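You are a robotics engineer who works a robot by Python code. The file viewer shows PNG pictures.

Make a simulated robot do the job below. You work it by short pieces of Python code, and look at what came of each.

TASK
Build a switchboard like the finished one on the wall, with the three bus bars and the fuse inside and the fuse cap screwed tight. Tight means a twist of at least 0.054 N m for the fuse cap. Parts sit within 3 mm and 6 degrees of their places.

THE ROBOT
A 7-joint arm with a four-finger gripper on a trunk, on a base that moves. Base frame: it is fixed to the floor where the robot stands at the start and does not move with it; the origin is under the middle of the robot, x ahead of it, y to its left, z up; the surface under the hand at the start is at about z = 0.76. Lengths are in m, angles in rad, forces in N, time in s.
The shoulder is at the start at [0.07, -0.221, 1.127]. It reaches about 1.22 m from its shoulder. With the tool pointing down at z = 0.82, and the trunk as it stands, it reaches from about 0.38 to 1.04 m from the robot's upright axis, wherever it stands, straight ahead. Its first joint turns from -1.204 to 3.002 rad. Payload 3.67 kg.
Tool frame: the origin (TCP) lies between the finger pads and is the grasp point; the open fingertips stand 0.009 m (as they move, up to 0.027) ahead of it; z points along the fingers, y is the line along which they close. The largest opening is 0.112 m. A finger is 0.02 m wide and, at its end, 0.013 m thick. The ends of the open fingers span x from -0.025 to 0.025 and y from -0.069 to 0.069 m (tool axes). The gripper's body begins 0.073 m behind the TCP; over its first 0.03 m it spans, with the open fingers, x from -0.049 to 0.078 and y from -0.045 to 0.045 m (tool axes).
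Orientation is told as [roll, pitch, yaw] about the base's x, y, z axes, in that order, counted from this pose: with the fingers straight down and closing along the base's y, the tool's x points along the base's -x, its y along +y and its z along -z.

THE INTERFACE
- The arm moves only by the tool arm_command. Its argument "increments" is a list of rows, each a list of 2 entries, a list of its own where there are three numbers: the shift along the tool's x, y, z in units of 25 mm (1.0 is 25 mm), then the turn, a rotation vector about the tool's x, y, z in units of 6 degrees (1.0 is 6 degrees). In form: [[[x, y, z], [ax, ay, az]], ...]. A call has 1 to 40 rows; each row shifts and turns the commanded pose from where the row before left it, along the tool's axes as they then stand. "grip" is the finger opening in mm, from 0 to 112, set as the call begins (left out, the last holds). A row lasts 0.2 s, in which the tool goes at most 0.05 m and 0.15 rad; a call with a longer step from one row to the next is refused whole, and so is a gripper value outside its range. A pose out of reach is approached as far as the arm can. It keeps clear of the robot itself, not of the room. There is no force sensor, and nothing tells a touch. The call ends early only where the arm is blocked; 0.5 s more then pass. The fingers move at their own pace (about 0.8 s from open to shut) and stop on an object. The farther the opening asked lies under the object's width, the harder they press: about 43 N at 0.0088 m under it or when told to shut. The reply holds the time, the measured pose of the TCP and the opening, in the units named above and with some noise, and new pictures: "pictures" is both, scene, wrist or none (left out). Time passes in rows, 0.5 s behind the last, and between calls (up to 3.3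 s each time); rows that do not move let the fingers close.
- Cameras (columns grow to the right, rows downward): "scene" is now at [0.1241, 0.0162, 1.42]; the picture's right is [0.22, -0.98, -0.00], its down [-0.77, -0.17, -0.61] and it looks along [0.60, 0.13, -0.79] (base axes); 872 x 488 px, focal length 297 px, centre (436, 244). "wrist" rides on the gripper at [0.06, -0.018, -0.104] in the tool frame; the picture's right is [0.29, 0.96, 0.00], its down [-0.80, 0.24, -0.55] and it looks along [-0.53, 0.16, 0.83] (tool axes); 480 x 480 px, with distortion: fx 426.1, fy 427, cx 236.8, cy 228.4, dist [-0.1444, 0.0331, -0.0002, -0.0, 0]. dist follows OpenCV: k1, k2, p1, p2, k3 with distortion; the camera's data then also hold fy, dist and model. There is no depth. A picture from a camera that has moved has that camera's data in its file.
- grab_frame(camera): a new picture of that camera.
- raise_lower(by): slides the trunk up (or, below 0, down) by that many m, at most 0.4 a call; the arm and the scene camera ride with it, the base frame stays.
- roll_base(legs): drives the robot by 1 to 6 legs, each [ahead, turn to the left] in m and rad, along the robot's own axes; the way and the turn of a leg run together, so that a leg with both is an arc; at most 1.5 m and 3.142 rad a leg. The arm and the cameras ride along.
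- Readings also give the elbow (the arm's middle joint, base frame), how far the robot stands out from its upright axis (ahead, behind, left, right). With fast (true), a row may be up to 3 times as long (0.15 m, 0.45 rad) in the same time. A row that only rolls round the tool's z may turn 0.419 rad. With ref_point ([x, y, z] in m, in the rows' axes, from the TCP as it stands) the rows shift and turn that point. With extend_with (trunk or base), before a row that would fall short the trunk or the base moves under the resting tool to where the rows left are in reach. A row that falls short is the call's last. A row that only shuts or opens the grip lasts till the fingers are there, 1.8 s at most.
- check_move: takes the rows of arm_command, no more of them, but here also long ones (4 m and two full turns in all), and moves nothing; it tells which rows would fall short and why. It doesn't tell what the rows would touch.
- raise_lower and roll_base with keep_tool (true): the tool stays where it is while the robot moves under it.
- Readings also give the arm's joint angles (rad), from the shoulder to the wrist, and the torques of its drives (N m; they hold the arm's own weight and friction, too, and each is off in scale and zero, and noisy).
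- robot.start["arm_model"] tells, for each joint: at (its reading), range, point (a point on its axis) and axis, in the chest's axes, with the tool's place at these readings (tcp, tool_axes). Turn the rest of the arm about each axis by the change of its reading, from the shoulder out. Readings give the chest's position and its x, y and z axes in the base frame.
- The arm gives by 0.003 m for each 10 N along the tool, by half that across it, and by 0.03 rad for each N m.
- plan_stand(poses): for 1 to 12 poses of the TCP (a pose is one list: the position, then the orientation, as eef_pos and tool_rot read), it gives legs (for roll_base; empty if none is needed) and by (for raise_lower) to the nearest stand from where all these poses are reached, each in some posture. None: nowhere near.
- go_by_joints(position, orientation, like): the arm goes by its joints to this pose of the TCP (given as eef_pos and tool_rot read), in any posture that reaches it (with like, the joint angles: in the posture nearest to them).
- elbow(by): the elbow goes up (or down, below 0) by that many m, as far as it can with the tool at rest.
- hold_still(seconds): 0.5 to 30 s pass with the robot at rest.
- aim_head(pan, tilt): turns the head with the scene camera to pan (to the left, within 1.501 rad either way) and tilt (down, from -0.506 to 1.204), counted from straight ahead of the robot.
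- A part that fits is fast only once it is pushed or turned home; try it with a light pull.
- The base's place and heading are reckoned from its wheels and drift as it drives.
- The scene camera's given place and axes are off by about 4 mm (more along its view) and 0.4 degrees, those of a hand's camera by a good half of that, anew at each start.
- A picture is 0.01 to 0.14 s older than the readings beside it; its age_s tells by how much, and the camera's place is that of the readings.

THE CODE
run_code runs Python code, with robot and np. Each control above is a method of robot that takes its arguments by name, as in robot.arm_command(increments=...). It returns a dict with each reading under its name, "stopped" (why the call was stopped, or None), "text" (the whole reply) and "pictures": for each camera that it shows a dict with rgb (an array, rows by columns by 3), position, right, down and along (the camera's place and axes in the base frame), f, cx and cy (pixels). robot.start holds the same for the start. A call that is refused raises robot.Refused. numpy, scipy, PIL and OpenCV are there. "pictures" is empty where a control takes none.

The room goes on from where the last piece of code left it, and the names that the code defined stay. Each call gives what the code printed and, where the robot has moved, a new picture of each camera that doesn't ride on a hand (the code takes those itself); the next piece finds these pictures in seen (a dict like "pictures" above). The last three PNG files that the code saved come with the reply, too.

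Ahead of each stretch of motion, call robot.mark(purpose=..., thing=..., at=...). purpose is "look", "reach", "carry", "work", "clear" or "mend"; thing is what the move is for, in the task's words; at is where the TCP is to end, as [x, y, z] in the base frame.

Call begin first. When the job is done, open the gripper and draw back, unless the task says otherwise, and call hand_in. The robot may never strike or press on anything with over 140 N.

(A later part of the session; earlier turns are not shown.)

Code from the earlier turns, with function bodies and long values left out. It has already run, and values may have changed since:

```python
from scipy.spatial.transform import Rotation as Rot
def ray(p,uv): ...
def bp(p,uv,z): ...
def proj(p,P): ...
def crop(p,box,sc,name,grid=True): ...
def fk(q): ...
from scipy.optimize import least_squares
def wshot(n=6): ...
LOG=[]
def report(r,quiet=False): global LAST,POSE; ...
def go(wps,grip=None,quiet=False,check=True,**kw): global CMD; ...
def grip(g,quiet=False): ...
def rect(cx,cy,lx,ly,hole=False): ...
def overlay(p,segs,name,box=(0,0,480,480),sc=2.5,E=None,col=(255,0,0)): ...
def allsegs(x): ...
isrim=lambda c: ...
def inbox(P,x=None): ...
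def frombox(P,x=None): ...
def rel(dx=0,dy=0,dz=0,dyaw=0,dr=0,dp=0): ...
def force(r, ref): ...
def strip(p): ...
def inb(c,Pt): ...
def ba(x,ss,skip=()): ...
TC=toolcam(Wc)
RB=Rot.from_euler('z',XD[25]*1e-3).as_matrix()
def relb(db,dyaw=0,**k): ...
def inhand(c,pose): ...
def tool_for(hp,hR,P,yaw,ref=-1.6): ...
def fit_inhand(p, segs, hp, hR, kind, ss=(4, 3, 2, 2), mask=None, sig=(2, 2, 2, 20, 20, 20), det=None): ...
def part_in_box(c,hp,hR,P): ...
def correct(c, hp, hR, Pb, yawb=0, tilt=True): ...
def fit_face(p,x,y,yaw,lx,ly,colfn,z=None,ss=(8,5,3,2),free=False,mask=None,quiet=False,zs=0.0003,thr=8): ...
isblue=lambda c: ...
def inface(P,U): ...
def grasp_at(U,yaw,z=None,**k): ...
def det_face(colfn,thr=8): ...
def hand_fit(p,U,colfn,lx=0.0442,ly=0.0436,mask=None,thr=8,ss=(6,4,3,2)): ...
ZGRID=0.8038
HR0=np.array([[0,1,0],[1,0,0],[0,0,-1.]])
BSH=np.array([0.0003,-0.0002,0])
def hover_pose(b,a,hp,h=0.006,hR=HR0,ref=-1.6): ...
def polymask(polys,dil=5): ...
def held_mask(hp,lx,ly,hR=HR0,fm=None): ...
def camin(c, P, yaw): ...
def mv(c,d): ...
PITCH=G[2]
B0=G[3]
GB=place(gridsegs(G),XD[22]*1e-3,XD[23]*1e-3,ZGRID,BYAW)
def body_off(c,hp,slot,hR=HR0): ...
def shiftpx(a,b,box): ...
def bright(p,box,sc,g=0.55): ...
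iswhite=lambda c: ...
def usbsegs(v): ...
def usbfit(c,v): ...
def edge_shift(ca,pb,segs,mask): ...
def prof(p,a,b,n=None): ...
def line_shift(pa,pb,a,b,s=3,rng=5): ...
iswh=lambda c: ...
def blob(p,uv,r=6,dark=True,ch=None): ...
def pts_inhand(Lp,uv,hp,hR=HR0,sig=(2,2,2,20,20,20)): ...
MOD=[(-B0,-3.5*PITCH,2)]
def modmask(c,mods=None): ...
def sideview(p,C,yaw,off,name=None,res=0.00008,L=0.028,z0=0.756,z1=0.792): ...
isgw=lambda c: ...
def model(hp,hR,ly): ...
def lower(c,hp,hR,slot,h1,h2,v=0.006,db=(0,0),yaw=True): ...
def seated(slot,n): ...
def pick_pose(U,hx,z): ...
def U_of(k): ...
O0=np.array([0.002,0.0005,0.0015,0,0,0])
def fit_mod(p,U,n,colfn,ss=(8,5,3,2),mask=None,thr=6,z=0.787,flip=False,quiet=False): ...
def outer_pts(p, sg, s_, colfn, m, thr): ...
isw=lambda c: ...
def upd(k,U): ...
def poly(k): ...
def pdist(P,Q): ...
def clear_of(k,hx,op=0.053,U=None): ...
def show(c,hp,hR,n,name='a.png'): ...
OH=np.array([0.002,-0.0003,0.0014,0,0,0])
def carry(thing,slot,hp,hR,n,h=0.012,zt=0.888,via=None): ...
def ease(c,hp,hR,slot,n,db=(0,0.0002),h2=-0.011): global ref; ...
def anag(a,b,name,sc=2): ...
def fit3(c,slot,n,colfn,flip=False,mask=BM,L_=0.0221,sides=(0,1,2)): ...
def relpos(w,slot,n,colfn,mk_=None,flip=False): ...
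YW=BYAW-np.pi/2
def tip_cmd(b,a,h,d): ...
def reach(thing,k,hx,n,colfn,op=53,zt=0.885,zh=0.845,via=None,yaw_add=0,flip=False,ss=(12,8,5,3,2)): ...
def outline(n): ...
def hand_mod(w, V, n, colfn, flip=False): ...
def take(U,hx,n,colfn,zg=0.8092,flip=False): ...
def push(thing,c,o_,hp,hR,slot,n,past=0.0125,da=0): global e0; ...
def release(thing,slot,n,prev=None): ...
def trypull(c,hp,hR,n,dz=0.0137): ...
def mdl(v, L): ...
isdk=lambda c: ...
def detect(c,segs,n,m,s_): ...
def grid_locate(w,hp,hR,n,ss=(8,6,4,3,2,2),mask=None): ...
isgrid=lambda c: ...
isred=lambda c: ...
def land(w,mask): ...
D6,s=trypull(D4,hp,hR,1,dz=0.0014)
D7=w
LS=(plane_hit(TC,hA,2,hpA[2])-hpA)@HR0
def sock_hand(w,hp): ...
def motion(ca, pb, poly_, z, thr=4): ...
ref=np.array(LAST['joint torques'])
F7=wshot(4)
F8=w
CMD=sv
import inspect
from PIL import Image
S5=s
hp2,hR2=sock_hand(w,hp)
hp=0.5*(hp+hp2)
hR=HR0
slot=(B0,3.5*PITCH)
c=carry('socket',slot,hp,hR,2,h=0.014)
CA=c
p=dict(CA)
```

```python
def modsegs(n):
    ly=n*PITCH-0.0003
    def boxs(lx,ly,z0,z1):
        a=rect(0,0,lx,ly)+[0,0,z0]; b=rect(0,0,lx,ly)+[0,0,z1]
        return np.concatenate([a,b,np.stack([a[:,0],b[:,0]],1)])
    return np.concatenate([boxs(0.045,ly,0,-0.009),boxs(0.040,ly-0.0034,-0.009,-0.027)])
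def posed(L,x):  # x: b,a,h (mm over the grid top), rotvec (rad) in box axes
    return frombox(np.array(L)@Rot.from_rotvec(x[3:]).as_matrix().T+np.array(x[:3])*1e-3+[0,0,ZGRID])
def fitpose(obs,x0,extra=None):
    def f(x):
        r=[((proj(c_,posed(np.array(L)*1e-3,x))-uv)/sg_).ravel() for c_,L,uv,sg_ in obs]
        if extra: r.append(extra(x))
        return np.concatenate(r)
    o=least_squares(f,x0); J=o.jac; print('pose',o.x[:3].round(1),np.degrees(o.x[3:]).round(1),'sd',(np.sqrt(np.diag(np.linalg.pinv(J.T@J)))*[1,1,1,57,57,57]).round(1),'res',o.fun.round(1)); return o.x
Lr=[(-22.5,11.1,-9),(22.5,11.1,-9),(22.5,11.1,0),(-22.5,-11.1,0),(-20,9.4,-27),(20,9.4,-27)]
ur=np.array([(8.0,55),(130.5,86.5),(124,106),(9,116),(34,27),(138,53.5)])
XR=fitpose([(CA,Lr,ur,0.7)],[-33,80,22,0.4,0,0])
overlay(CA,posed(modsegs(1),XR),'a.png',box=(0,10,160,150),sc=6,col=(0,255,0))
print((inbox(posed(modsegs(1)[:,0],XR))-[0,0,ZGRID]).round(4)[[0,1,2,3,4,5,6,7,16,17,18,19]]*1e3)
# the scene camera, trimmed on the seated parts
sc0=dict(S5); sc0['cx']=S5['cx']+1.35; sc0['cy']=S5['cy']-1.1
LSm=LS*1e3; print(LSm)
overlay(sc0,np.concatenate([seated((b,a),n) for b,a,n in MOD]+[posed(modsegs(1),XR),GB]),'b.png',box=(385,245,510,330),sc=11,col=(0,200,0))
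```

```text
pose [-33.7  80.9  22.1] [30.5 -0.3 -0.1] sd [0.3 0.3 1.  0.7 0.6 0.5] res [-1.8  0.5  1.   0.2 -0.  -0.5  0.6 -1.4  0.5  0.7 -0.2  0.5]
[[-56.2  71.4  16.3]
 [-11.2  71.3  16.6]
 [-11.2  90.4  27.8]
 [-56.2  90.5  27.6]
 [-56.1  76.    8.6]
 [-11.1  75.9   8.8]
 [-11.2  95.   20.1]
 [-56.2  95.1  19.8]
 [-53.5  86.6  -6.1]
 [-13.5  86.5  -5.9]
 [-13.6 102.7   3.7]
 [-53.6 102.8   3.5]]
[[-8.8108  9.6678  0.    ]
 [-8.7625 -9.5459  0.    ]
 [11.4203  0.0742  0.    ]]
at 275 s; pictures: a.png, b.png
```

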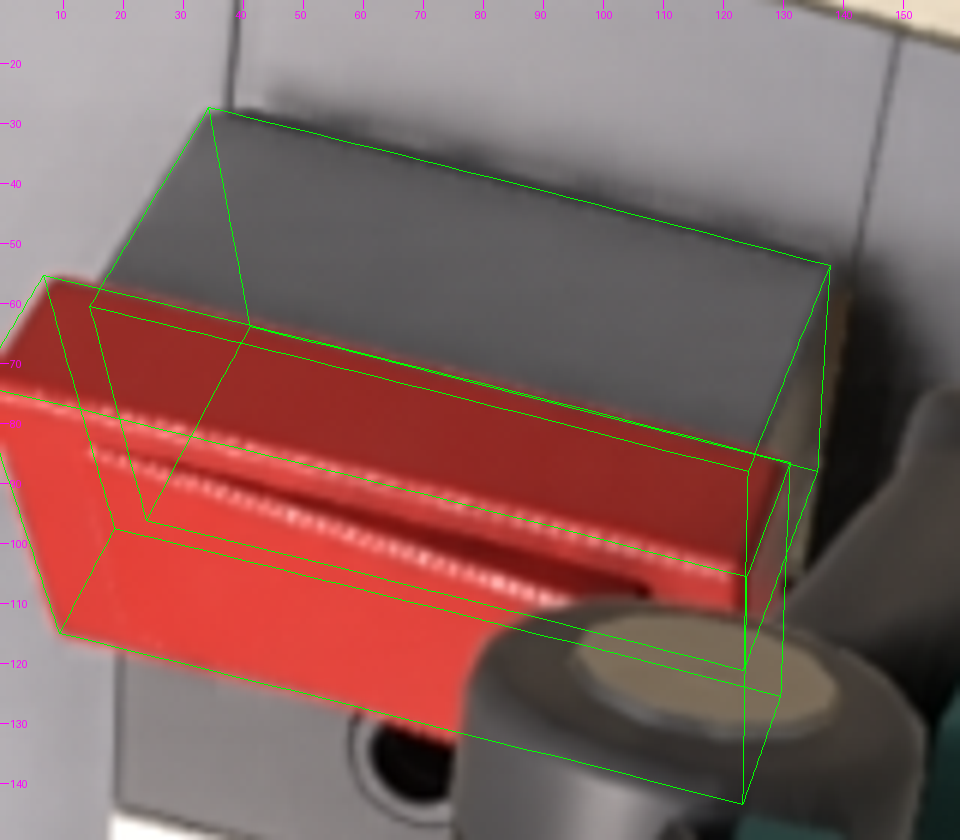

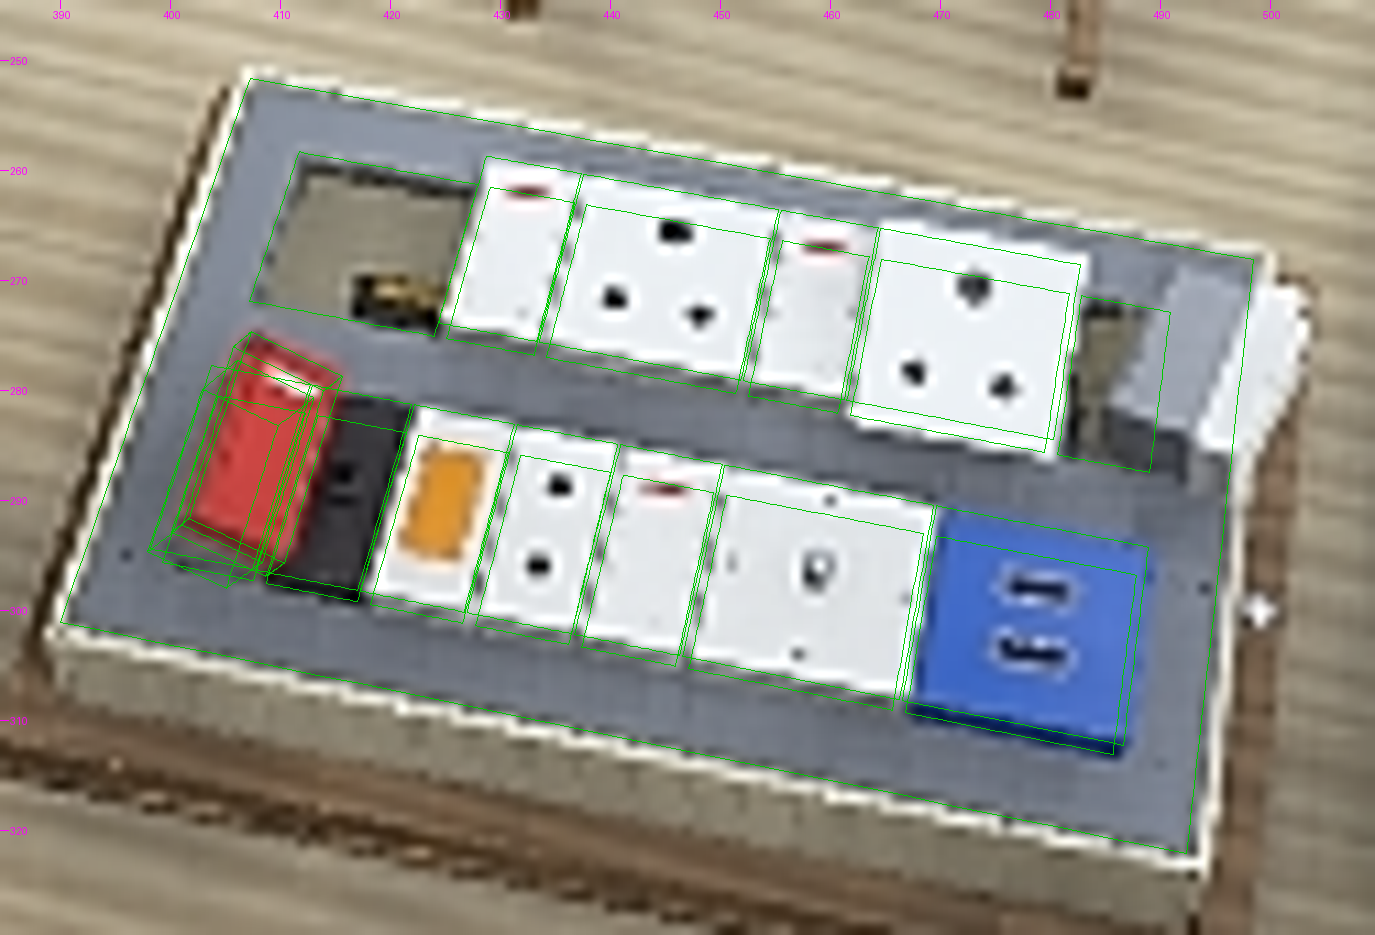

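```python
Hc=[blob(S5,np.array(u),2.5) if False else np.array(u) for u in [(467.5,278.4),(475.6,279.7),(473.0,270.4)]]
print(proj(sc0,posed(LS,np.array([33,11.25,9.2,0,0,0.]))),' seen: (440.3,271.7) (448,273.1) (445.8,265.5)')
def online(c_,A,B,uv,x):
    a,b=proj(c_,posed(np.array([A,B])*1e-3,x)); d=(b-a)/np.linalg.norm(b-a); return d[0]*(uv[1]-a[1])-d[1]*(uv[0]-a[0])
ex=lambda x:np.array([online(CA,(-22.5,22.35,0),(22.5,22.35,0),(175,351.5),x),online(CA,(-22.5,22.35,-9),(22.5,22.35,-9),(175,334.7),x),online(CA,(-22.5,22.35,0),(-22.5,22.35,-9),(140,314.5),x)])/0.7
XB=fitpose([(CA,[(-22.5,22.35,0),(22.5,22.35,-9)],np.array([(130.3,323),(205,355)]),0.7),(sc0,LS*1e3,np.array(Hc),0.4)],[30,-56,18,0,-0.4,0],ex)
print((inbox(posed(modsegs(2)[:,0],XB))-[0,0,ZGRID]).round(4)[[0,1,2,3,4,5,6,7,16,17,18,19]]*1e3)
overlay(CA,posed(modsegs(2),XB),'a.png',box=(115,290,245,400),sc=8,col=(0,255,0))
overlay(sc0,posed(modsegs(2),XB),'b.png',box=(450,250,510,300),sc=18,col=(0,200,0))
```

```text
[[439.868  271.7843]
 [447.7141 273.2394]
 [445.4581 265.6196]]  seen: (440.3,271.7) (448,273.1) (445.8,265.5)
pose [ 26.1 -56.5  17.4] [  2.8 -31.8   6.7] sd [0.9 0.5 1.4 4.2 1.2 1.5] res [-0.5 -1.   1.3 -0.1  0.9  0.7  1.1 -0.8 -1.1  0.  -0.7 -0.5  0.4]
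[[  9.9 -80.9   5.2]
 [ 47.9 -76.5  29. ]
 [ 42.3 -32.1  29.7]
 [  4.4 -36.5   5.9]
 [ 14.7 -80.2  -2.4]
 [ 52.6 -75.8  21.3]
 [ 47.  -31.4  22. ]
 [  9.1 -35.8  -1.8]
 [ 26.  -76.8 -16.4]
 [ 59.7 -72.9   4.8]
 [ 54.5 -31.9   5.4]
 [ 20.8 -35.8 -15.7]]
at 275 s; pictures: a.png, b.png
```

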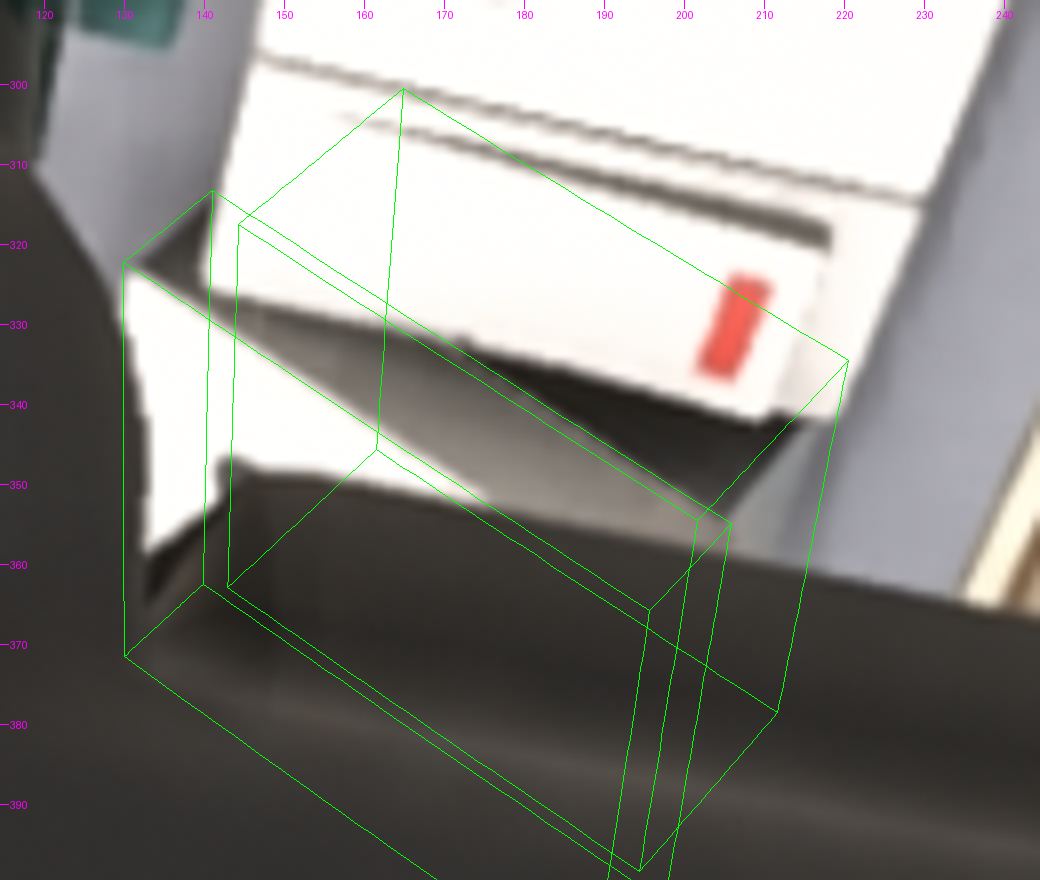

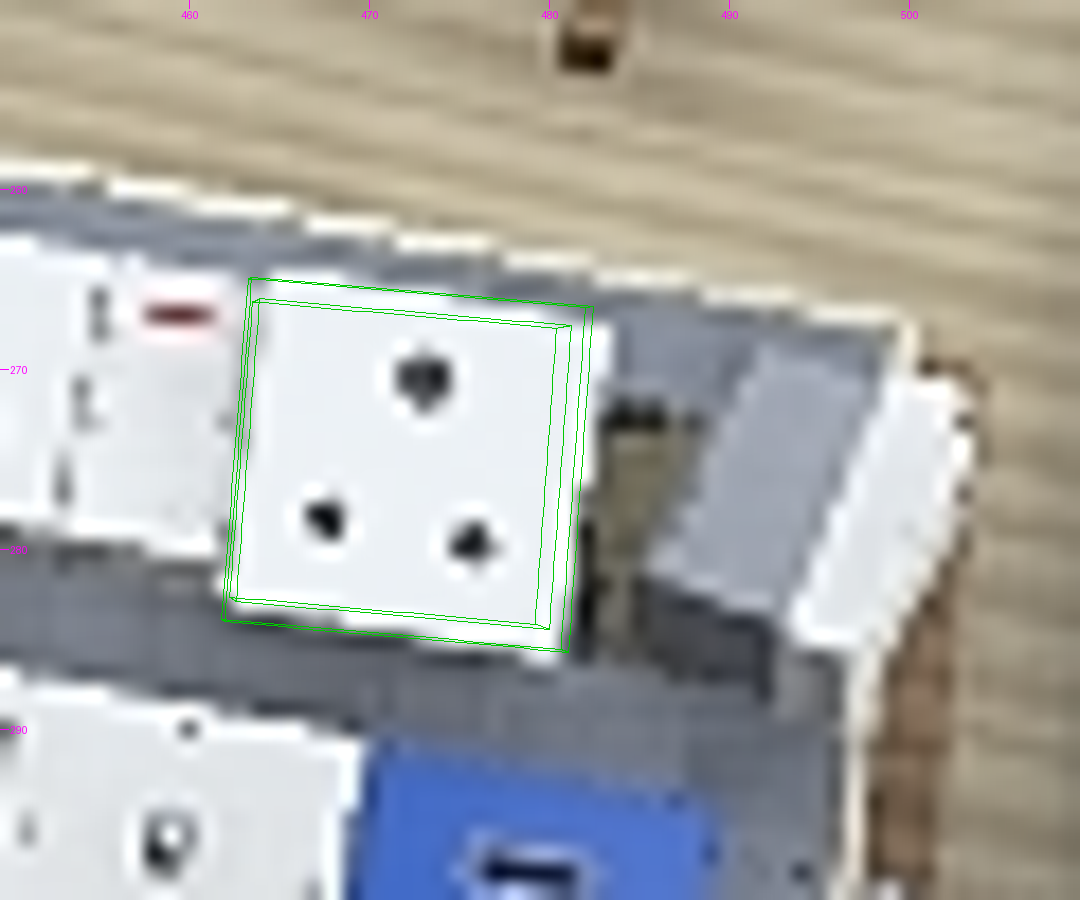

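```python
L=[]
for k,v in list(globals().items()):
    if isinstance(v,dict) and 'rgb' in v and 't' in v and k not in('v',):
        b=inbox(v['t'])
        if abs(b[0])<0.06 and abs(b[1])<0.13: L.append((k,(b*1e3).round(1)))
for x in L: print(x)
for i,l in enumerate(LOG):
    b=inbox(l[1][:3])
    if abs(b[0])<0.06 and abs(b[1])<0.13 and i>len(LOG)-135: print(i,(inbox(l[0][:3])*1e3).round(1),(b*1e3).round(1),l[4],l[3][0],l[3][2])
```

```text
('Y4', array([-33. ,  15.2, 834.7]))
('Y5', array([-33.2,  16.7, 838.2]))
('Y6', array([-33.5,  15.5, 834.4]))
('Y7', array([-32.3,  16.2, 839.9]))
('Y8', array([-33.5,  15.7, 833.5]))
('Y9', array([-32.5,  16.8, 837.9]))
('p_', array([  33.4, -106.2,  836.7]))
('cX6', array([ 32.9,  45.3, 846.9]))
('Y_', array([-33.5,  15.7, 833.5]))
('cc_', array([-33.1,  37.7, 833.6]))
('Z1', array([-33.5,  15.5, 833.5]))
('Z2', array([-33.6,  15.1, 831.7]))
('Z3', array([-32.9,  15.7, 835.4]))
('Z4', array([-33. ,  15.2, 835.1]))
('Z5', array([-33.1,  15.6, 834.8]))
('Z6', array([-32.4,  16.8, 834.7]))
('Z7', array([-33. ,  16.3, 837.3]))
('Z8', array([-33.7, -34.5, 846.9]))
('Z9', array([ 32.6,  44.3, 848.3]))
('A3', array([ 32.8,   6.9, 835.1]))
('A4', array([ 34.2,   7.8, 834.5]))
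('A5', array([ 33.6,   7.7, 836. ]))
('A8', array([ 32.7, -38.5, 834.7]))
('A9', array([ 33., -38., 835.]))
('A10', array([ 33.5, -37.2, 835.7]))
('B3', array([-33.1,  37.7, 833.6]))
('B4', array([-31.9,  39.8, 834.2]))
('B5', array([-32.9,  37.6, 834.1]))
('B8', array([-32.7,  60.5, 834.2]))
('B9', array([-32.9,  61.3, 834.7]))
('B10', array([-32.2,  60.8, 836.3]))
('C3a', array([-32. ,  83.9, 841.8]))
('cur', array([-33.2,  84.1, 840.6]))
('c2', array([-31.9,  83.9, 841.9]))
('C3', array([-32.8,  84. , 836. ]))
('C4', array([-31.5,  84.7, 835.6]))
('C5', array([-31.9,  85. , 834.7]))
('D3', array([-33.7, 107.2, 836.4]))
('D4', array([-32.8, 106.5, 834.6]))
('D5', array([-32.8, 107.5, 836.1]))
('D6', array([-33.4, 107.4, 837.2]))
('D7', array([-32.8,  98.9, 831.6]))
('cR', array([ 32.6, -39.1, 834.8]))
('E3', array([ 33.5, -63.6, 834.9]))
('E4', array([ 33.4, -60.3, 836. ]))
('E5', array([ 33.1, -61.4, 837.5]))
('F3', array([  31.5, -108.3,  864.6]))
('F4', array([  32.9, -108.3,  834.7]))
('F5', array([  33.1, -106.5,  836.8]))
('F6', array([  33.4, -106.2,  836.7]))
('F7', array([  34.3, -107.6,  838. ]))
('F8', array([ 32.9, -90.3, 830.8]))
('CA', array([ 32.7,  81.7, 867. ]))
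46 [-35.  -81.1 830.5] [-32.7 -80.8 831.9] 0.0536 35.76 8.8
47 [-35.  -81.1 833.2] [-32.4 -80.3 835.1] 0.0536 34.66 8.4
48 [-35.  -81.1 833.2] [-33.9 -80.  834.7] 0.045 33.73 7.72
49 [-35.  -81.1 824.2] [-33.8 -80.1 834.5] 0.045 24.34 0.25
50 [-35.  -81.1 835.7] [-33.5 -79.7 836.2] 0.045 35.15 9.06
51 [-35.  -81.1 816.2] [-33.7 -79.6 834.6] 0.045 16.32 -5.57
52 [-35.  -81.1 835.7] [-33.5 -80.9 836.4] 0.045 35.49 9.01
53 [-35.  -81.1 825.2] [-33.  -81.1 834.6] 0.045 26.61 0.83
54 [-35.  -81.1 833. ] [-33.6 -79.  833.6] 0.045 35.38 9.12
55 [-35.  -81.1 833. ] [-32.9 -79.8 834.5] 0.0557 35.47 8.66
59 [-34.5 -35.1 862.2] [-32.5 -32.7 863. ] 0.0447 35.84 9.39
60 [-35.4 -35.5 846.9] [-33.8 -35.5 850.8] 0.0447 33.18 8.02
61 [-35.6 -34.8 845.9] [-33.2 -34.  849.3] 0.0447 32.0 7.39
62 [-35.6 -34.8 863.4] [-33.3 -35.  864.7] 0.0447 35.62 9.46
63 [-34.9 -34.2 862.7] [-33.4 -34.6 864.4] 0.0447 35.76 9.61
64 [-34.3 -33.9 843.3] [-32.6 -33.8 844. ] 0.0447 35.98 8.55
65 [-34.3 -33.9 843.3] [-32.2 -33.1 845. ] 0.0505 36.07 9.68
66 [-34.3 -33.9 843.3] [-31.9 -33.4 844.9] 0.0136 36.28 9.43
67 [-34.8 -34.2 828.8] [-32.3 -34.9 841.9] 0.0136 23.75 -1.69
68 [-34.8 -34.2 864.8] [-33.5 -33.4 867.3] 0.0136 35.13 9.49
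73 [ 32.   22.9 852.6] [ 34.1  22.4 854.6] 0.0443 38.42 11.2
74 [ 31.1  23.2 838.5] [ 33.9  22.2 839.9] 0.0443 39.42 10.79
75 [ 31.1  23.2 838.5] [ 34.4  23.3 839.1] 0.0514 38.62 11.54
76 [ 30.6  44.5 846.1] [ 33.3  44.3 847. ] 0.0514 39.38 11.61
77 [ 30.6  44.5 846.1] [ 33.8  44.9 847.1] 0.0359 39.69 11.18
78 [ 30.8  44.2 829.6] [ 32.6  44.6 842.2] 0.0366 27.17 -1.27
79 [ 30.8  44.2 861.6] [ 32.3  44.5 863.9] 0.0363 39.9 11.39
83 [-34.9  16.  864.4] [-33.4  16.1 866. ] 0.0443 35.99 8.14
84 [-34.9  15.6 842.3] [-31.7  15.7 844. ] 0.0443 35.61 8.48
85 [-34.9  16.  825.8] [-33.   15.6 836.1] 0.0443 27.58 3.67
86 [-34.9  16.  837.8] [-33.2  16.7 838.2] 0.0443 36.15 9.81
87 [-34.9  16.  823. ] [-34.   17.  834.1] 0.0443 25.28 1.61
88 [-34.9  16.  837.3] [-32.3  16.2 839.9] 0.0443 35.92 9.81
89 [-34.9  16.  816.8] [-33.6  16.3 835. ] 0.0443 19.44 -3.28
90 [-34.9  16.  835.8] [-32.5  16.8 837.9] 0.0443 36.46 9.31
91 [-34.9  16.  822. ] [-33.2  16.8 833.8] 0.0443 25.45 -0.06
92 [-34.9  16.  822. ] [-33.   16.5 831.4] 0.0502 27.97 1.68
93 [-34.9  16.  833.5] [-33.2  16.9 835.4] 0.0511 36.26 7.97
94 [-34.9  16.  833.5] [-33.2  16.6 835.2] 0.0444 36.41 9.54
95 [-34.9  16.  833.5] [-33.3  16.6 835.2] 0.0444 35.8 9.11
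96 [-34.9  16.  822. ] [-32.6  16.9 834.4] 0.0444 22.99 -0.35
97 [-34.9  16.  835.5] [-32.4  16.8 834.7] 0.0444 38.59 11.0
98 [-34.9  16.  835.5] [-32.   17.5 837.7] 0.0513 35.62 7.79
99 [-34.9  15.2 845.6] [-33.9  17.1 847.4] 0.0513 36.13 8.22
100 [-34.9 -34.  845.6] [-33.5 -33.8 847.9] 0.0363 35.35 7.45
101 [-34.9 -34.  828.1] [-33.2 -33.3 842.6] 0.0376 21.63 -0.5
102 [ 31.4  44.9 846.6] [ 32.9  45.6 849.7] 0.0364 38.81 8.56
103 [ 31.6  45.6 827.6] [ 32.1  46.7 841.2] 0.0373 23.18 -1.58
104 [ 31.6  45.6 855.6] [ 33.2  46.  857.4] 0.0361 38.02 9.06
108 [ 31.5   7.  864.5] [ 32.8   8.1 866.9] 0.0445 38.98 8.86
109 [ 31.4   7.  838.6] [ 33.9   7.2 841. ] 0.0445 39.02 8.6
110 [ 31.4   7.  820. ] [ 34.2   7.8 834.4] 0.0445 21.08 -1.82
111 [ 31.4   7.  834. ] [ 34.2   7.8 834.5] 0.0445 40.39 9.66
112 [ 31.4   7.  834. ] [ 33.6   7.7 836. ] 0.0517 37.62 8.89
116 [ 31.3 -38.2 862.8] [ 32.3 -37.4 864.4] 0.0444 38.0 9.09
117 [ 31.4 -38.1 838.9] [ 32.9 -37.6 840.7] 0.0444 37.22 8.77
118 [ 31.4 -38.1 820.6] [ 33.2 -37.5 835.1] 0.0444 21.48 -0.29
119 [ 31.4 -38.1 834.7] [ 33. -38. 835.] 0.0444 38.55 9.45
120 [ 31.4 -38.1 834.7] [ 33.5 -37.2 835.7] 0.0524 37.49 8.51
124 [-34.6  37.5 864.1] [-33.2  38.  864.8] 0.0446 37.09 10.09
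125 [-34.6  37.7 839.9] [-32.1  38.4 841.8] 0.0446 37.46 9.84
126 [-34.6  37.7 820.4] [-31.9  38.5 832.9] 0.0446 23.6 -2.09
127 [-34.6  37.7 832.5] [-31.9  39.8 834.2] 0.0446 36.74 8.93
128 [-34.6  37.7 832.5] [-32.9  37.6 834.1] 0.0524 36.53 9.79
132 [-34.6  60.9 863.1] [-33.5  62.4 864.3] 0.0442 37.17 9.66
133 [-33.7  60.9 841.4] [-31.4  61.2 842.4] 0.0442 37.25 10.17
134 [-33.7  60.9 821.8] [-32.8  61.3 834.5] 0.0442 23.71 -1.36
135 [-33.7  60.9 834.8] [-32.9  61.3 834.7] 0.0442 39.18 10.7
136 [-33.7  60.9 834.8] [-32.2  60.8 836.3] 0.0523 36.65 9.45
140 [-34.6  83.2 862.8] [-34.   83.7 865.1] 0.0443 36.57 10.01
141 [-33.8  83.7 839.4] [-33.2  84.1 840.6] 0.0443 38.05 10.28
142 [-33.8  83.7 820.3] [-33.   84.8 834.9] 0.0443 23.52 -2.49
143 [-33.8  83.7 832.5] [-31.5  84.7 835.6] 0.0443 36.35 9.54
144 [-33.8  83.7 832.5] [-31.9  85.  834.7] 0.0518 36.97 10.34
148 [-34.5 104.1 865.1] [-32.4 105.3 866. ] 0.0445 38.06 10.54
149 [-34.3 104.1 839.2] [-32.6 103.9 841.9] 0.0445 36.99 9.44
150 [-34.3 104.1 839.2] [-32.4 104.8 839.8] 0.0512 37.88 10.37
151 [-34.6 106.1 834.5] [-33.7 107.2 836.4] 0.0512 38.0 10.14
152 [-34.6 106.1 834.5] [-33.7 107.2 836.5] 0.0443 36.73 9.81
153 [-34.6 106.1 822.3] [-33.6 106.6 835.9] 0.0443 24.52 -1.16
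154 [-34.6 106.1 834.7] [-32.8 107.5 836.1] 0.0443 37.47 10.65
155 [-34.6 106.1 836.1] [-33.4 107.4 837.2] 0.0443 38.7 11.24
156 [-34.6 106.1 836.1] [-33.3 107.3 837.3] 0.0525 37.66 10.38
157 [-34.6  97.1 818.6] [-32.8  98.9 831.6] 0.0534 24.93 -2.26
161 [ 31.2 -61.7 866.4] [ 32.2 -60.7 867. ] 0.0446 37.7 9.89
162 [ 31.8 -62.  840.4] [ 33.6 -61.3 842.9] 0.0446 38.65 10.24
163 [ 31.8 -62.  825.9] [ 33.2 -60.7 835.9] 0.0446 26.66 3.4
164 [ 31.8 -62.  835.4] [ 33.4 -60.3 836. ] 0.0446 39.63 11.52
165 [ 31.8 -62.  835.4] [ 33.1 -61.4 837.5] 0.0516 37.26 9.62
169 [  31.2 -107.5  863.4] [  32.9 -106.7  864.5] 0.0443 36.29 9.52
170 [  32.1 -106.9  839.6] [  32.7 -107.2  840.1] 0.0443 36.46 9.96
171 [  32.1 -106.9  826.6] [  32.7 -107.1  834.6] 0.0443 26.56 5.24
172 [  32.1 -106.9  835.6] [  33.1 -106.5  836.8] 0.0443 38.07 10.58
173 [  32.1 -106.9  836.9] [  33.4 -106.2  836.7] 0.0443 37.66 10.88
174 [  32.1 -106.9  836.9] [  34.3 -107.6  838. ] 0.0526 36.33 9.81
175 [ 32.1 -89.9 820.4] [ 32.9 -90.3 830.8] 0.053 25.37 2.96
179 [ 31.5  82.5 865.6] [ 32.3  83.2 866.7] 0.0445 39.38 10.91
at 275 s; pictures: none, as the robot has not moved
```

```python
Image.fromarray(np.concatenate([np.concatenate([bright(D6,(60,0,420,300),2.2,g=0.85),bright(D7,(60,0,420,300),2.2,g=0.85)],1),np.concatenate([bright(F7,(60,0,420,300),2.2,g=0.85),bright(F8,(60,0,420,300),2.2,g=0.85)],1)],0)).save('a.png')
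for i in range(30,47):
    l=LOG[i]; print(i,(inbox(l[0][:3])*1e3).round(1),(inbox(l[1][:3])*1e3).round(1),l[4],l[3][0],l[3][2])
```

```text
30 [  6.1   5.1 847.9] [  6.8   5.3 849.1] 0.0251 36.73 10.3
31 [ -1.2   6.  837.1] [  0.3   7.3 839.1] 0.0251 36.31 10.0
32 [ -1.8   5.9 824.1] [ -0.9   6.9 833.9] 0.0251 26.45 -0.97
33 [ -1.8   5.9 835.9] [  0.5   7.5 836.9] 0.0251 38.54 12.19
34 [ -1.8   5.9 831.9] [ -0.3   7.3 835.2] 0.0251 35.52 8.65
35 [ -1.8   5.9 831.9] [  0.9   5.9 833.1] 0.0561 37.39 10.26
36 [ -23.3 -534.1  834.8] [ -22.6 -534.7  835.3] 0.0561 10.7 10.46
37 [ -24.1 -534.5  805.1] [ -21.8 -533.9  806.1] 0.0561 11.84 10.85
38 [ -24.1 -534.5  805.1] [ -21.5 -533.8  805.2] 0.045 11.26 10.49
39 [-33.7 -80.2 853.8] [-30.8 -79.1 855.8] 0.045 35.38 8.64
40 [-35.  -81.1 843.3] [-32.1 -80.  844.8] 0.045 35.53 8.74
41 [-35.  -81.1 822.2] [-33.1 -80.5 832.8] 0.045 25.96 0.34
42 [-35.  -81.1 834. ] [-32.9 -79.9 834.6] 0.045 35.65 8.51
43 [-35.  -81.1 816.2] [-33.7 -79.7 832.3] 0.045 18.82 -4.25
44 [-35.  -81.1 834. ] [-33.2 -80.7 836.3] 0.045 35.16 8.39
45 [-35.  -81.1 830.5] [-33.4 -79.6 833. ] 0.045 35.29 8.01
46 [-35.  -81.1 830.5] [-32.7 -80.8 831.9] 0.0536 35.76 8.8
at 275 s; pictures: a.png
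```

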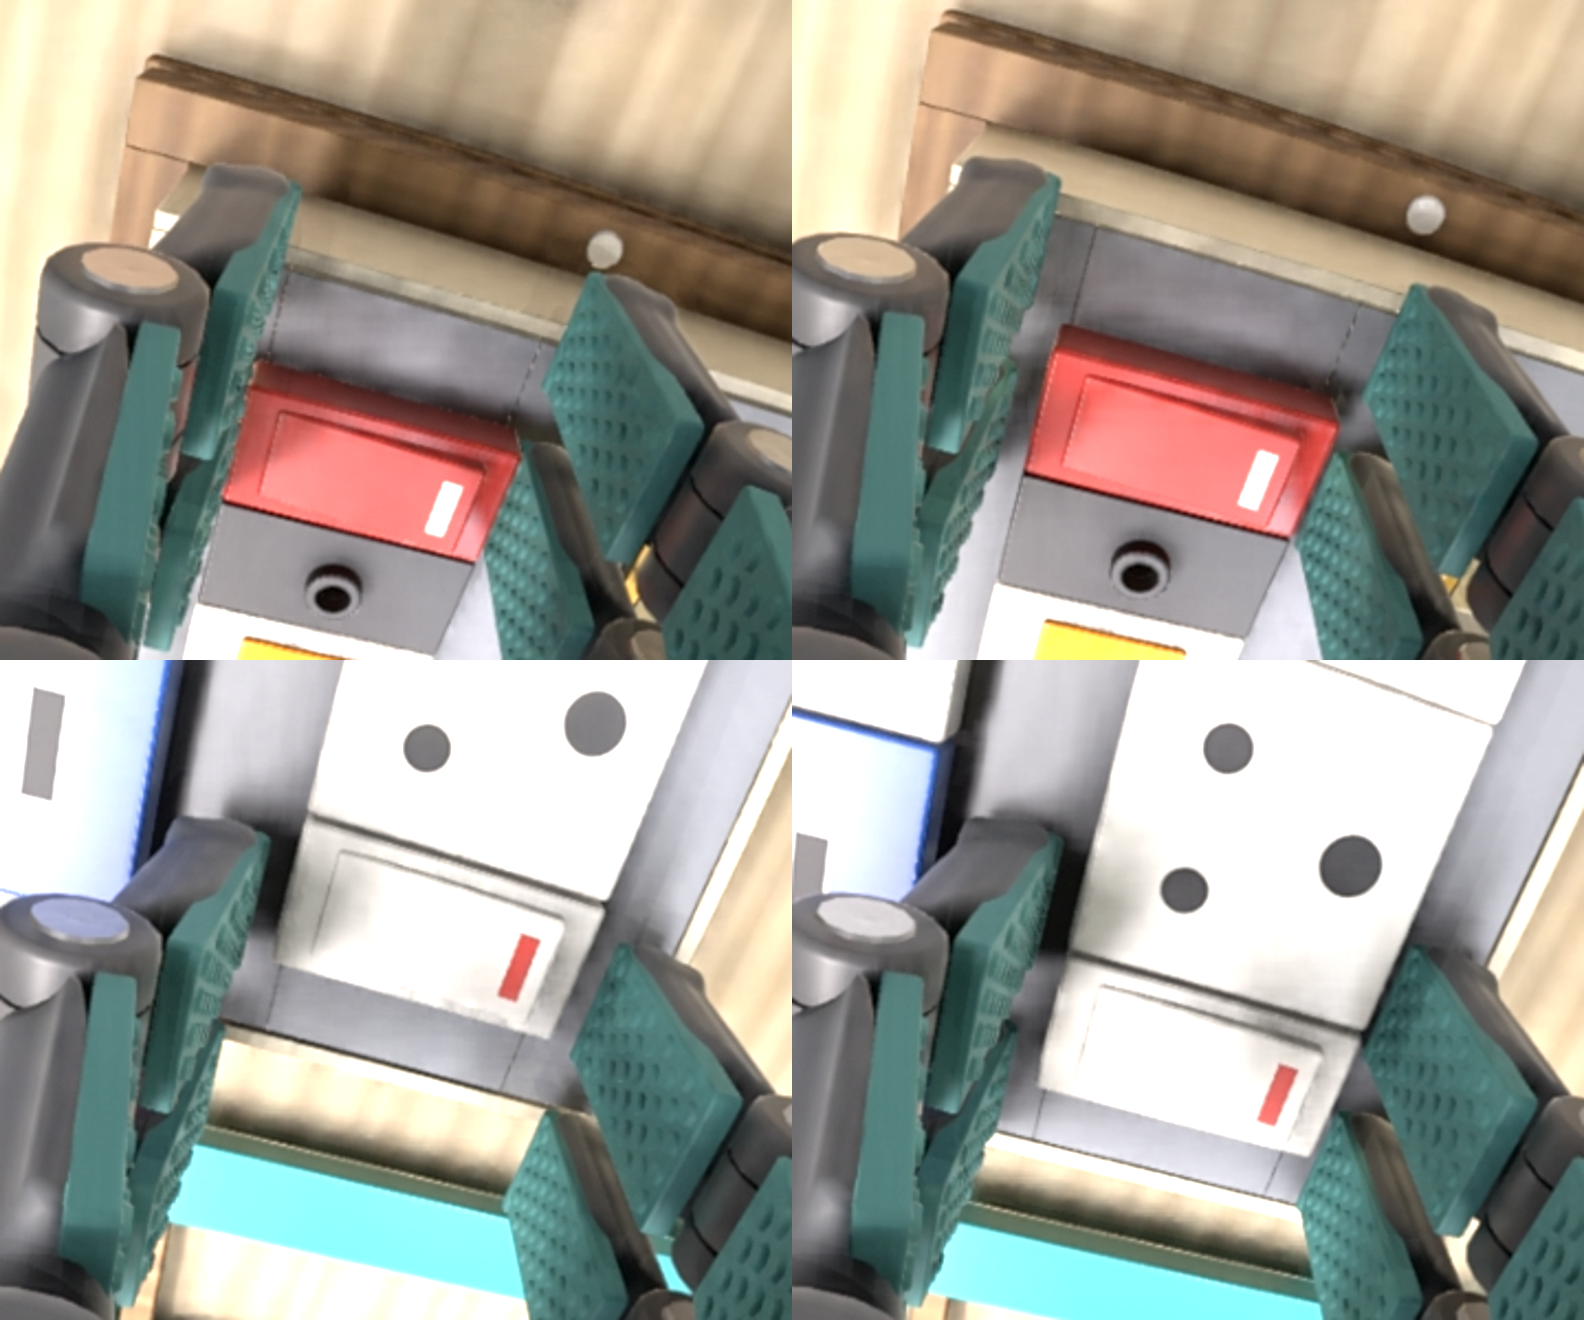

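```python
def toolx(uv,x=0.024):
    d=bp(TC,uv); d=np.array(d).reshape(-1,3); o=np.array(TC['position']); return o+d*((x-o[0])/d[:,0])[:,None]
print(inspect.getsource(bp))
pts=np.array([(153,77),(149,90),(138,103),(128,113),(83,116),(78,123),(90,130),(120,141),(150,135),(115,110),(195,83),(186,80)],float)
for u in pts: print(u,(toolx(u,0.024)*1e3).round(1),(toolx(u,0.022)*1e3).round(1))
Image.fromarray(bright(CA,(60,60,220,220),6,g=0.6)).save('a.png')
```

```text
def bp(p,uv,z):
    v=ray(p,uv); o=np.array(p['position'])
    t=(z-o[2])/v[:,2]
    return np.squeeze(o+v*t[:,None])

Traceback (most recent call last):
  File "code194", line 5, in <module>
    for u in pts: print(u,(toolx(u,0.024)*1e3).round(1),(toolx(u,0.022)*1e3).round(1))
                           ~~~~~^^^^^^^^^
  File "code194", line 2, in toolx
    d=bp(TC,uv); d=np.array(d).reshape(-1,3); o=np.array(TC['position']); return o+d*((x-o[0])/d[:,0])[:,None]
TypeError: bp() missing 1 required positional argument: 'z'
at 275 s; pictures: none, as the robot has not moved
```

```python
def toolx(uv,x=0.024):
    d=ray(TC,uv); d=np.array(d).reshape(-1,3); o=np.array(TC['position']); return np.squeeze(o+d*((x-o[0])/d[:,0])[:,None])
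for u in pts: print(u,(toolx(u,0.024)*1e3).round(1),(toolx(u,0.022)*1e3).round(1))
Image.fromarray(bright(CA,(60,60,220,220),6,g=0.6)).save('a.png')
```

```text
[153.  77.] [ 24.  -34.9  23.2] [ 22.  -35.7  30. ]
[149.  90.] [ 24.  -33.7  10.2] [ 22.  -34.4  16.4]
[138. 103.] [ 24.  -34.2  -2. ] [ 22.  -35.    3.5]
[128. 113.] [ 24.  -34.9 -10.1] [ 22.  -35.7  -5.1]
[ 83. 116.] [ 24.  -42.9 -18.4] [ 22.  -44.2 -13.8]
[ 78. 123.] [ 24.  -42.6 -22.5] [ 22.  -43.9 -18.1]
[ 90. 130.] [ 24.  -39.6 -24.4] [ 22.  -40.6 -20.1]
[120. 141.] [ 24.  -33.  -25.8] [ 22.  -33.7 -21.6]
[150. 135.] [ 24.  -28.  -19.1] [ 22.  -28.5 -14.5]
[115. 110.] [ 24.  -37.9 -10.4] [ 22.  -38.9  -5.4]
[195.  83.] [ 24.  -22.5  29.3] [ 22.  -22.6  36.4]
[186.  80.] [ 24.  -25.4  29.7] [ 22.  -25.8  36.9]
at 275 s; pictures: a.png
```

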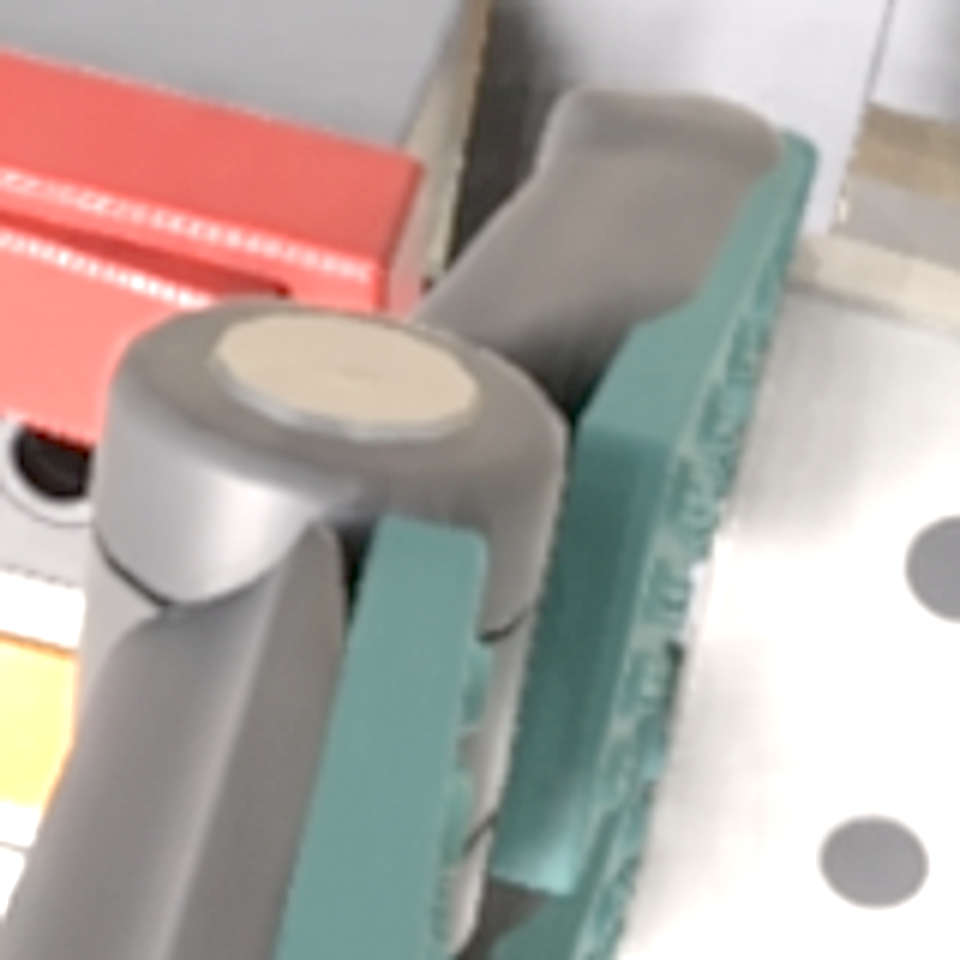

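```python
c,o_,F=ease(CA,hp,hR,slot,2,db=(0,0.0002),h2=-0.011)
```

```text
derr [ 0.7 -0.1  0.7 -1.8 -0.5 -1.4] F [-0.18 -0.69 -0.6  -0.01 -0.01 -0.13]
wobble [-0.1 -1.3  0.   0.4  0.3 -0.9] 127 124 tcp [0.6168 0.5439 0.8424] [-0.0001  0.0005 -1.6287]
body off mm [  0.18   0.31 -10.52] rot mrad [0.5 0.1 4.3]
at 277 s; pictures: scene, a.png
```

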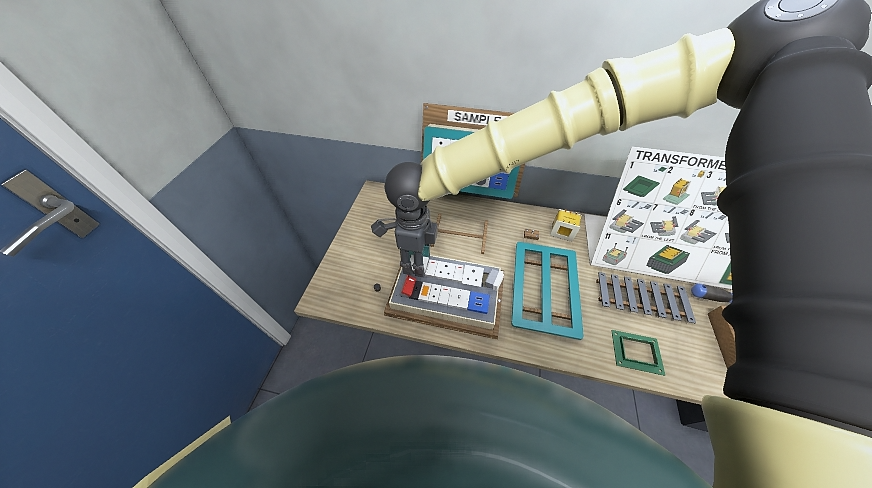

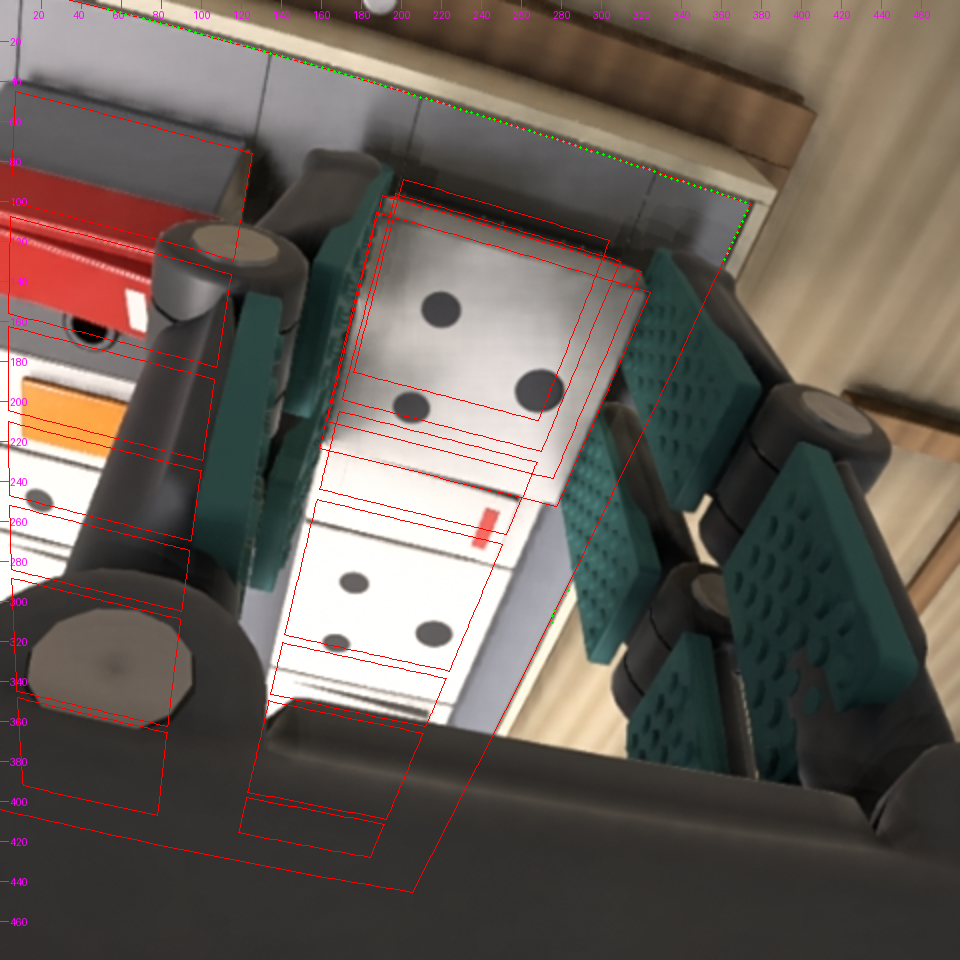

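```python
r=go(relb([0,0,-0.0068]),v=0.009,quiet=True); print(force(r,ref),POSE); Z_A=CMD.copy()
robot.mark(purpose='mend',thing='grid',at=[float(x) for x in POSE[:3]-[0,0,0.004]])
r=grip(52,quiet=True); print(r['opening'],POSE); ref=np.array(r['joint torques']); e0=POSE-CMD
r=go(rel(dz=-(POSE[2]-0.831)-0.0095),v=0.009,quiet=True); print('derr',((POSE-CMD-e0)*1e3).round(1),'F',force(r,ref),POSE,r['opening'])
w=wshot(6); c=grid_locate(w,hp,hR,2,ss=(6,4,3,2,2)); print('tips',(inb(c,[0,0,0.0288])-[0,0,ZGRID])*1e3); overlay(c,np.concatenate([GB,seated(slot,2)]),'a.png',E=c['E'][0],sc=2); G1=c
```

```text
[ 0.21 -3.99  1.52  0.13  0.07 -0.14] [ 0.617   0.5428  0.8353 -0.0037 -0.0016 -1.6306]
0.0517 [ 0.617   0.5459  0.8357 -0.0054  0.0007 -1.6208]
derr [ 0.6 -0.8  9.8  4.1 -0.1  0.9] F [-0.97 -4.67 27.53  0.37 -0.22 -0.08] [ 0.6176  0.5451  0.8313 -0.0013  0.0006 -1.6199] 0.0525
wobble [-0.9 -0.8 -0.   0.7  0.5 -2.1] 137 128 tcp [0.6166 0.5444 0.8313] [-0.0019  0.0013 -1.622 ]
tips [33.1121 83.3525 -1.2965]
at 279 s; pictures: scene, a.png
```

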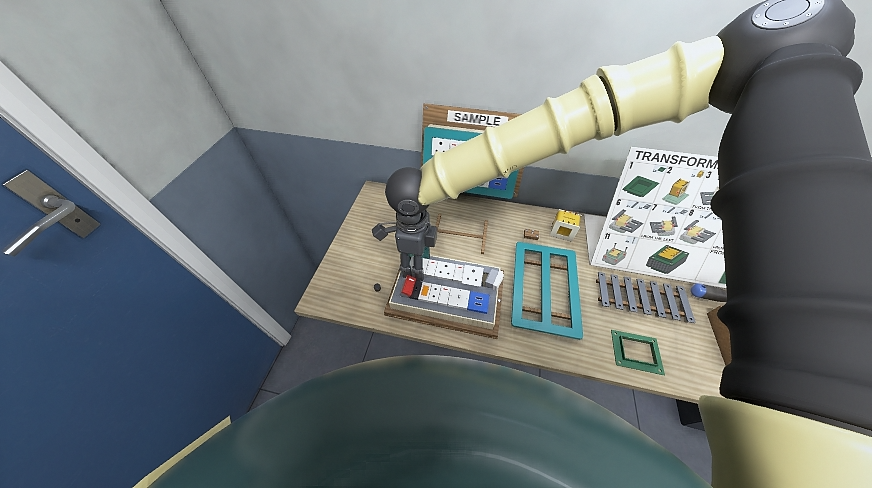

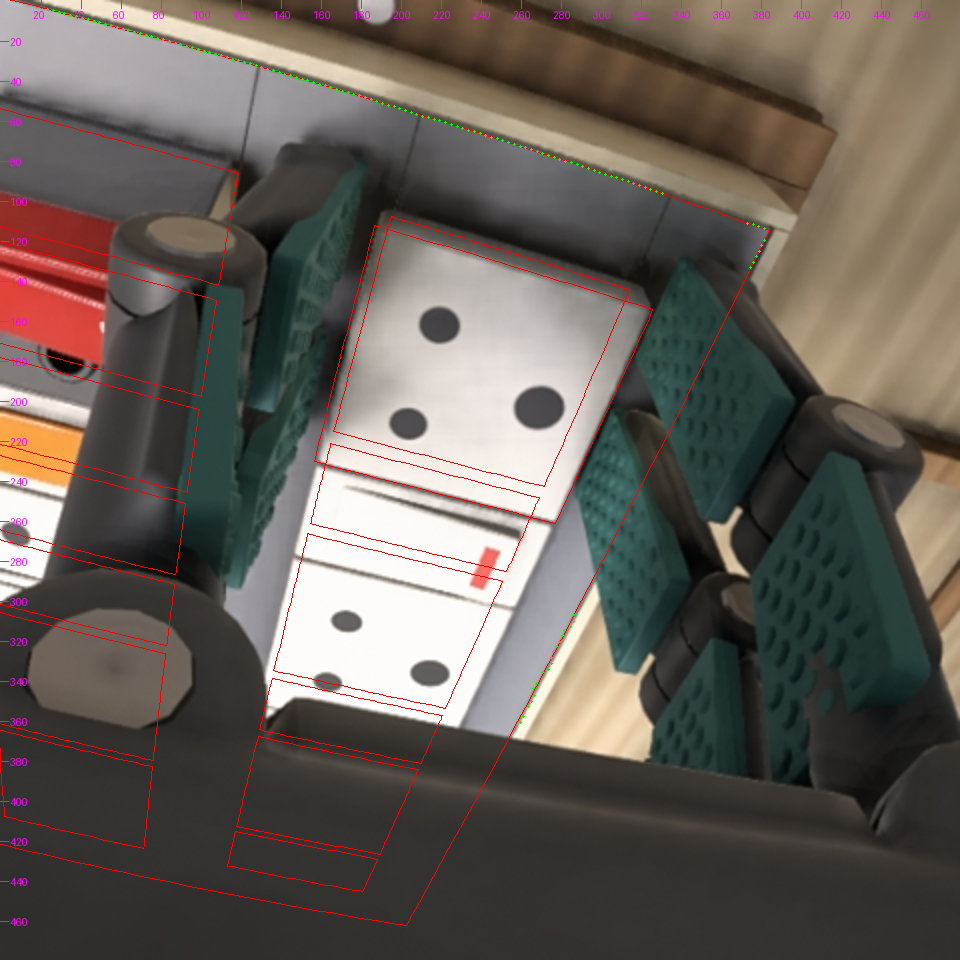

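```python
robot.mark(purpose='work',thing='socket',at=[float(x) for x in Z_A[:3]+[0.002,0.001,0.001]])
T=Z_A.copy(); T[5]=YW-0.001; T[2]+=0.0003
r=go(T,v=0.008,quiet=True); print(POSE,r['opening'])
r=grip(0,quiet=True); print(POSE,r['opening']); ref=np.array(r['joint torques']); e0=POSE-CMD
assert 0.0438<r['opening']<0.0456
r=go(rel(dz=-0.012),v=0.009,quiet=True); print('derr',((POSE-CMD-e0)*1e3).round(1),'F',force(r,ref),POSE,r['opening'])
w=wshot(6); c=grid_locate(w,hp,hR,2,ss=(6,4,3,2,2)); print('tips',(inb(c,[0,0,0.0288])-[0,0,ZGRID])*1e3); overlay(c,np.concatenate([GB,seated(slot,2)]),'a.png',E=c['E'][0],sc=2); G2=c
```

```text
[ 0.6159  0.5444  0.8353 -0.0001  0.001  -1.6339] 0.0514
[ 0.6158  0.5441  0.8355 -0.0006  0.0013 -1.6338] 0.0445
derr [-0.   0.1 11.7  0.8 -1.   0. ] F [-0.56 -5.58 34.64  0.3  -0.07  0.02] [ 0.6158  0.5442  0.8352  0.0002  0.0004 -1.6338] 0.0445
wobble [ 0.9  0.1  0.1 -0.6 -0.4  2.6] 143 143 tcp [0.6168 0.5442 0.8352] [ 0.0006 -0.0002 -1.6312]
tips [33.3759 83.0854  2.6454]
at 282 s; pictures: scene, a.png
```

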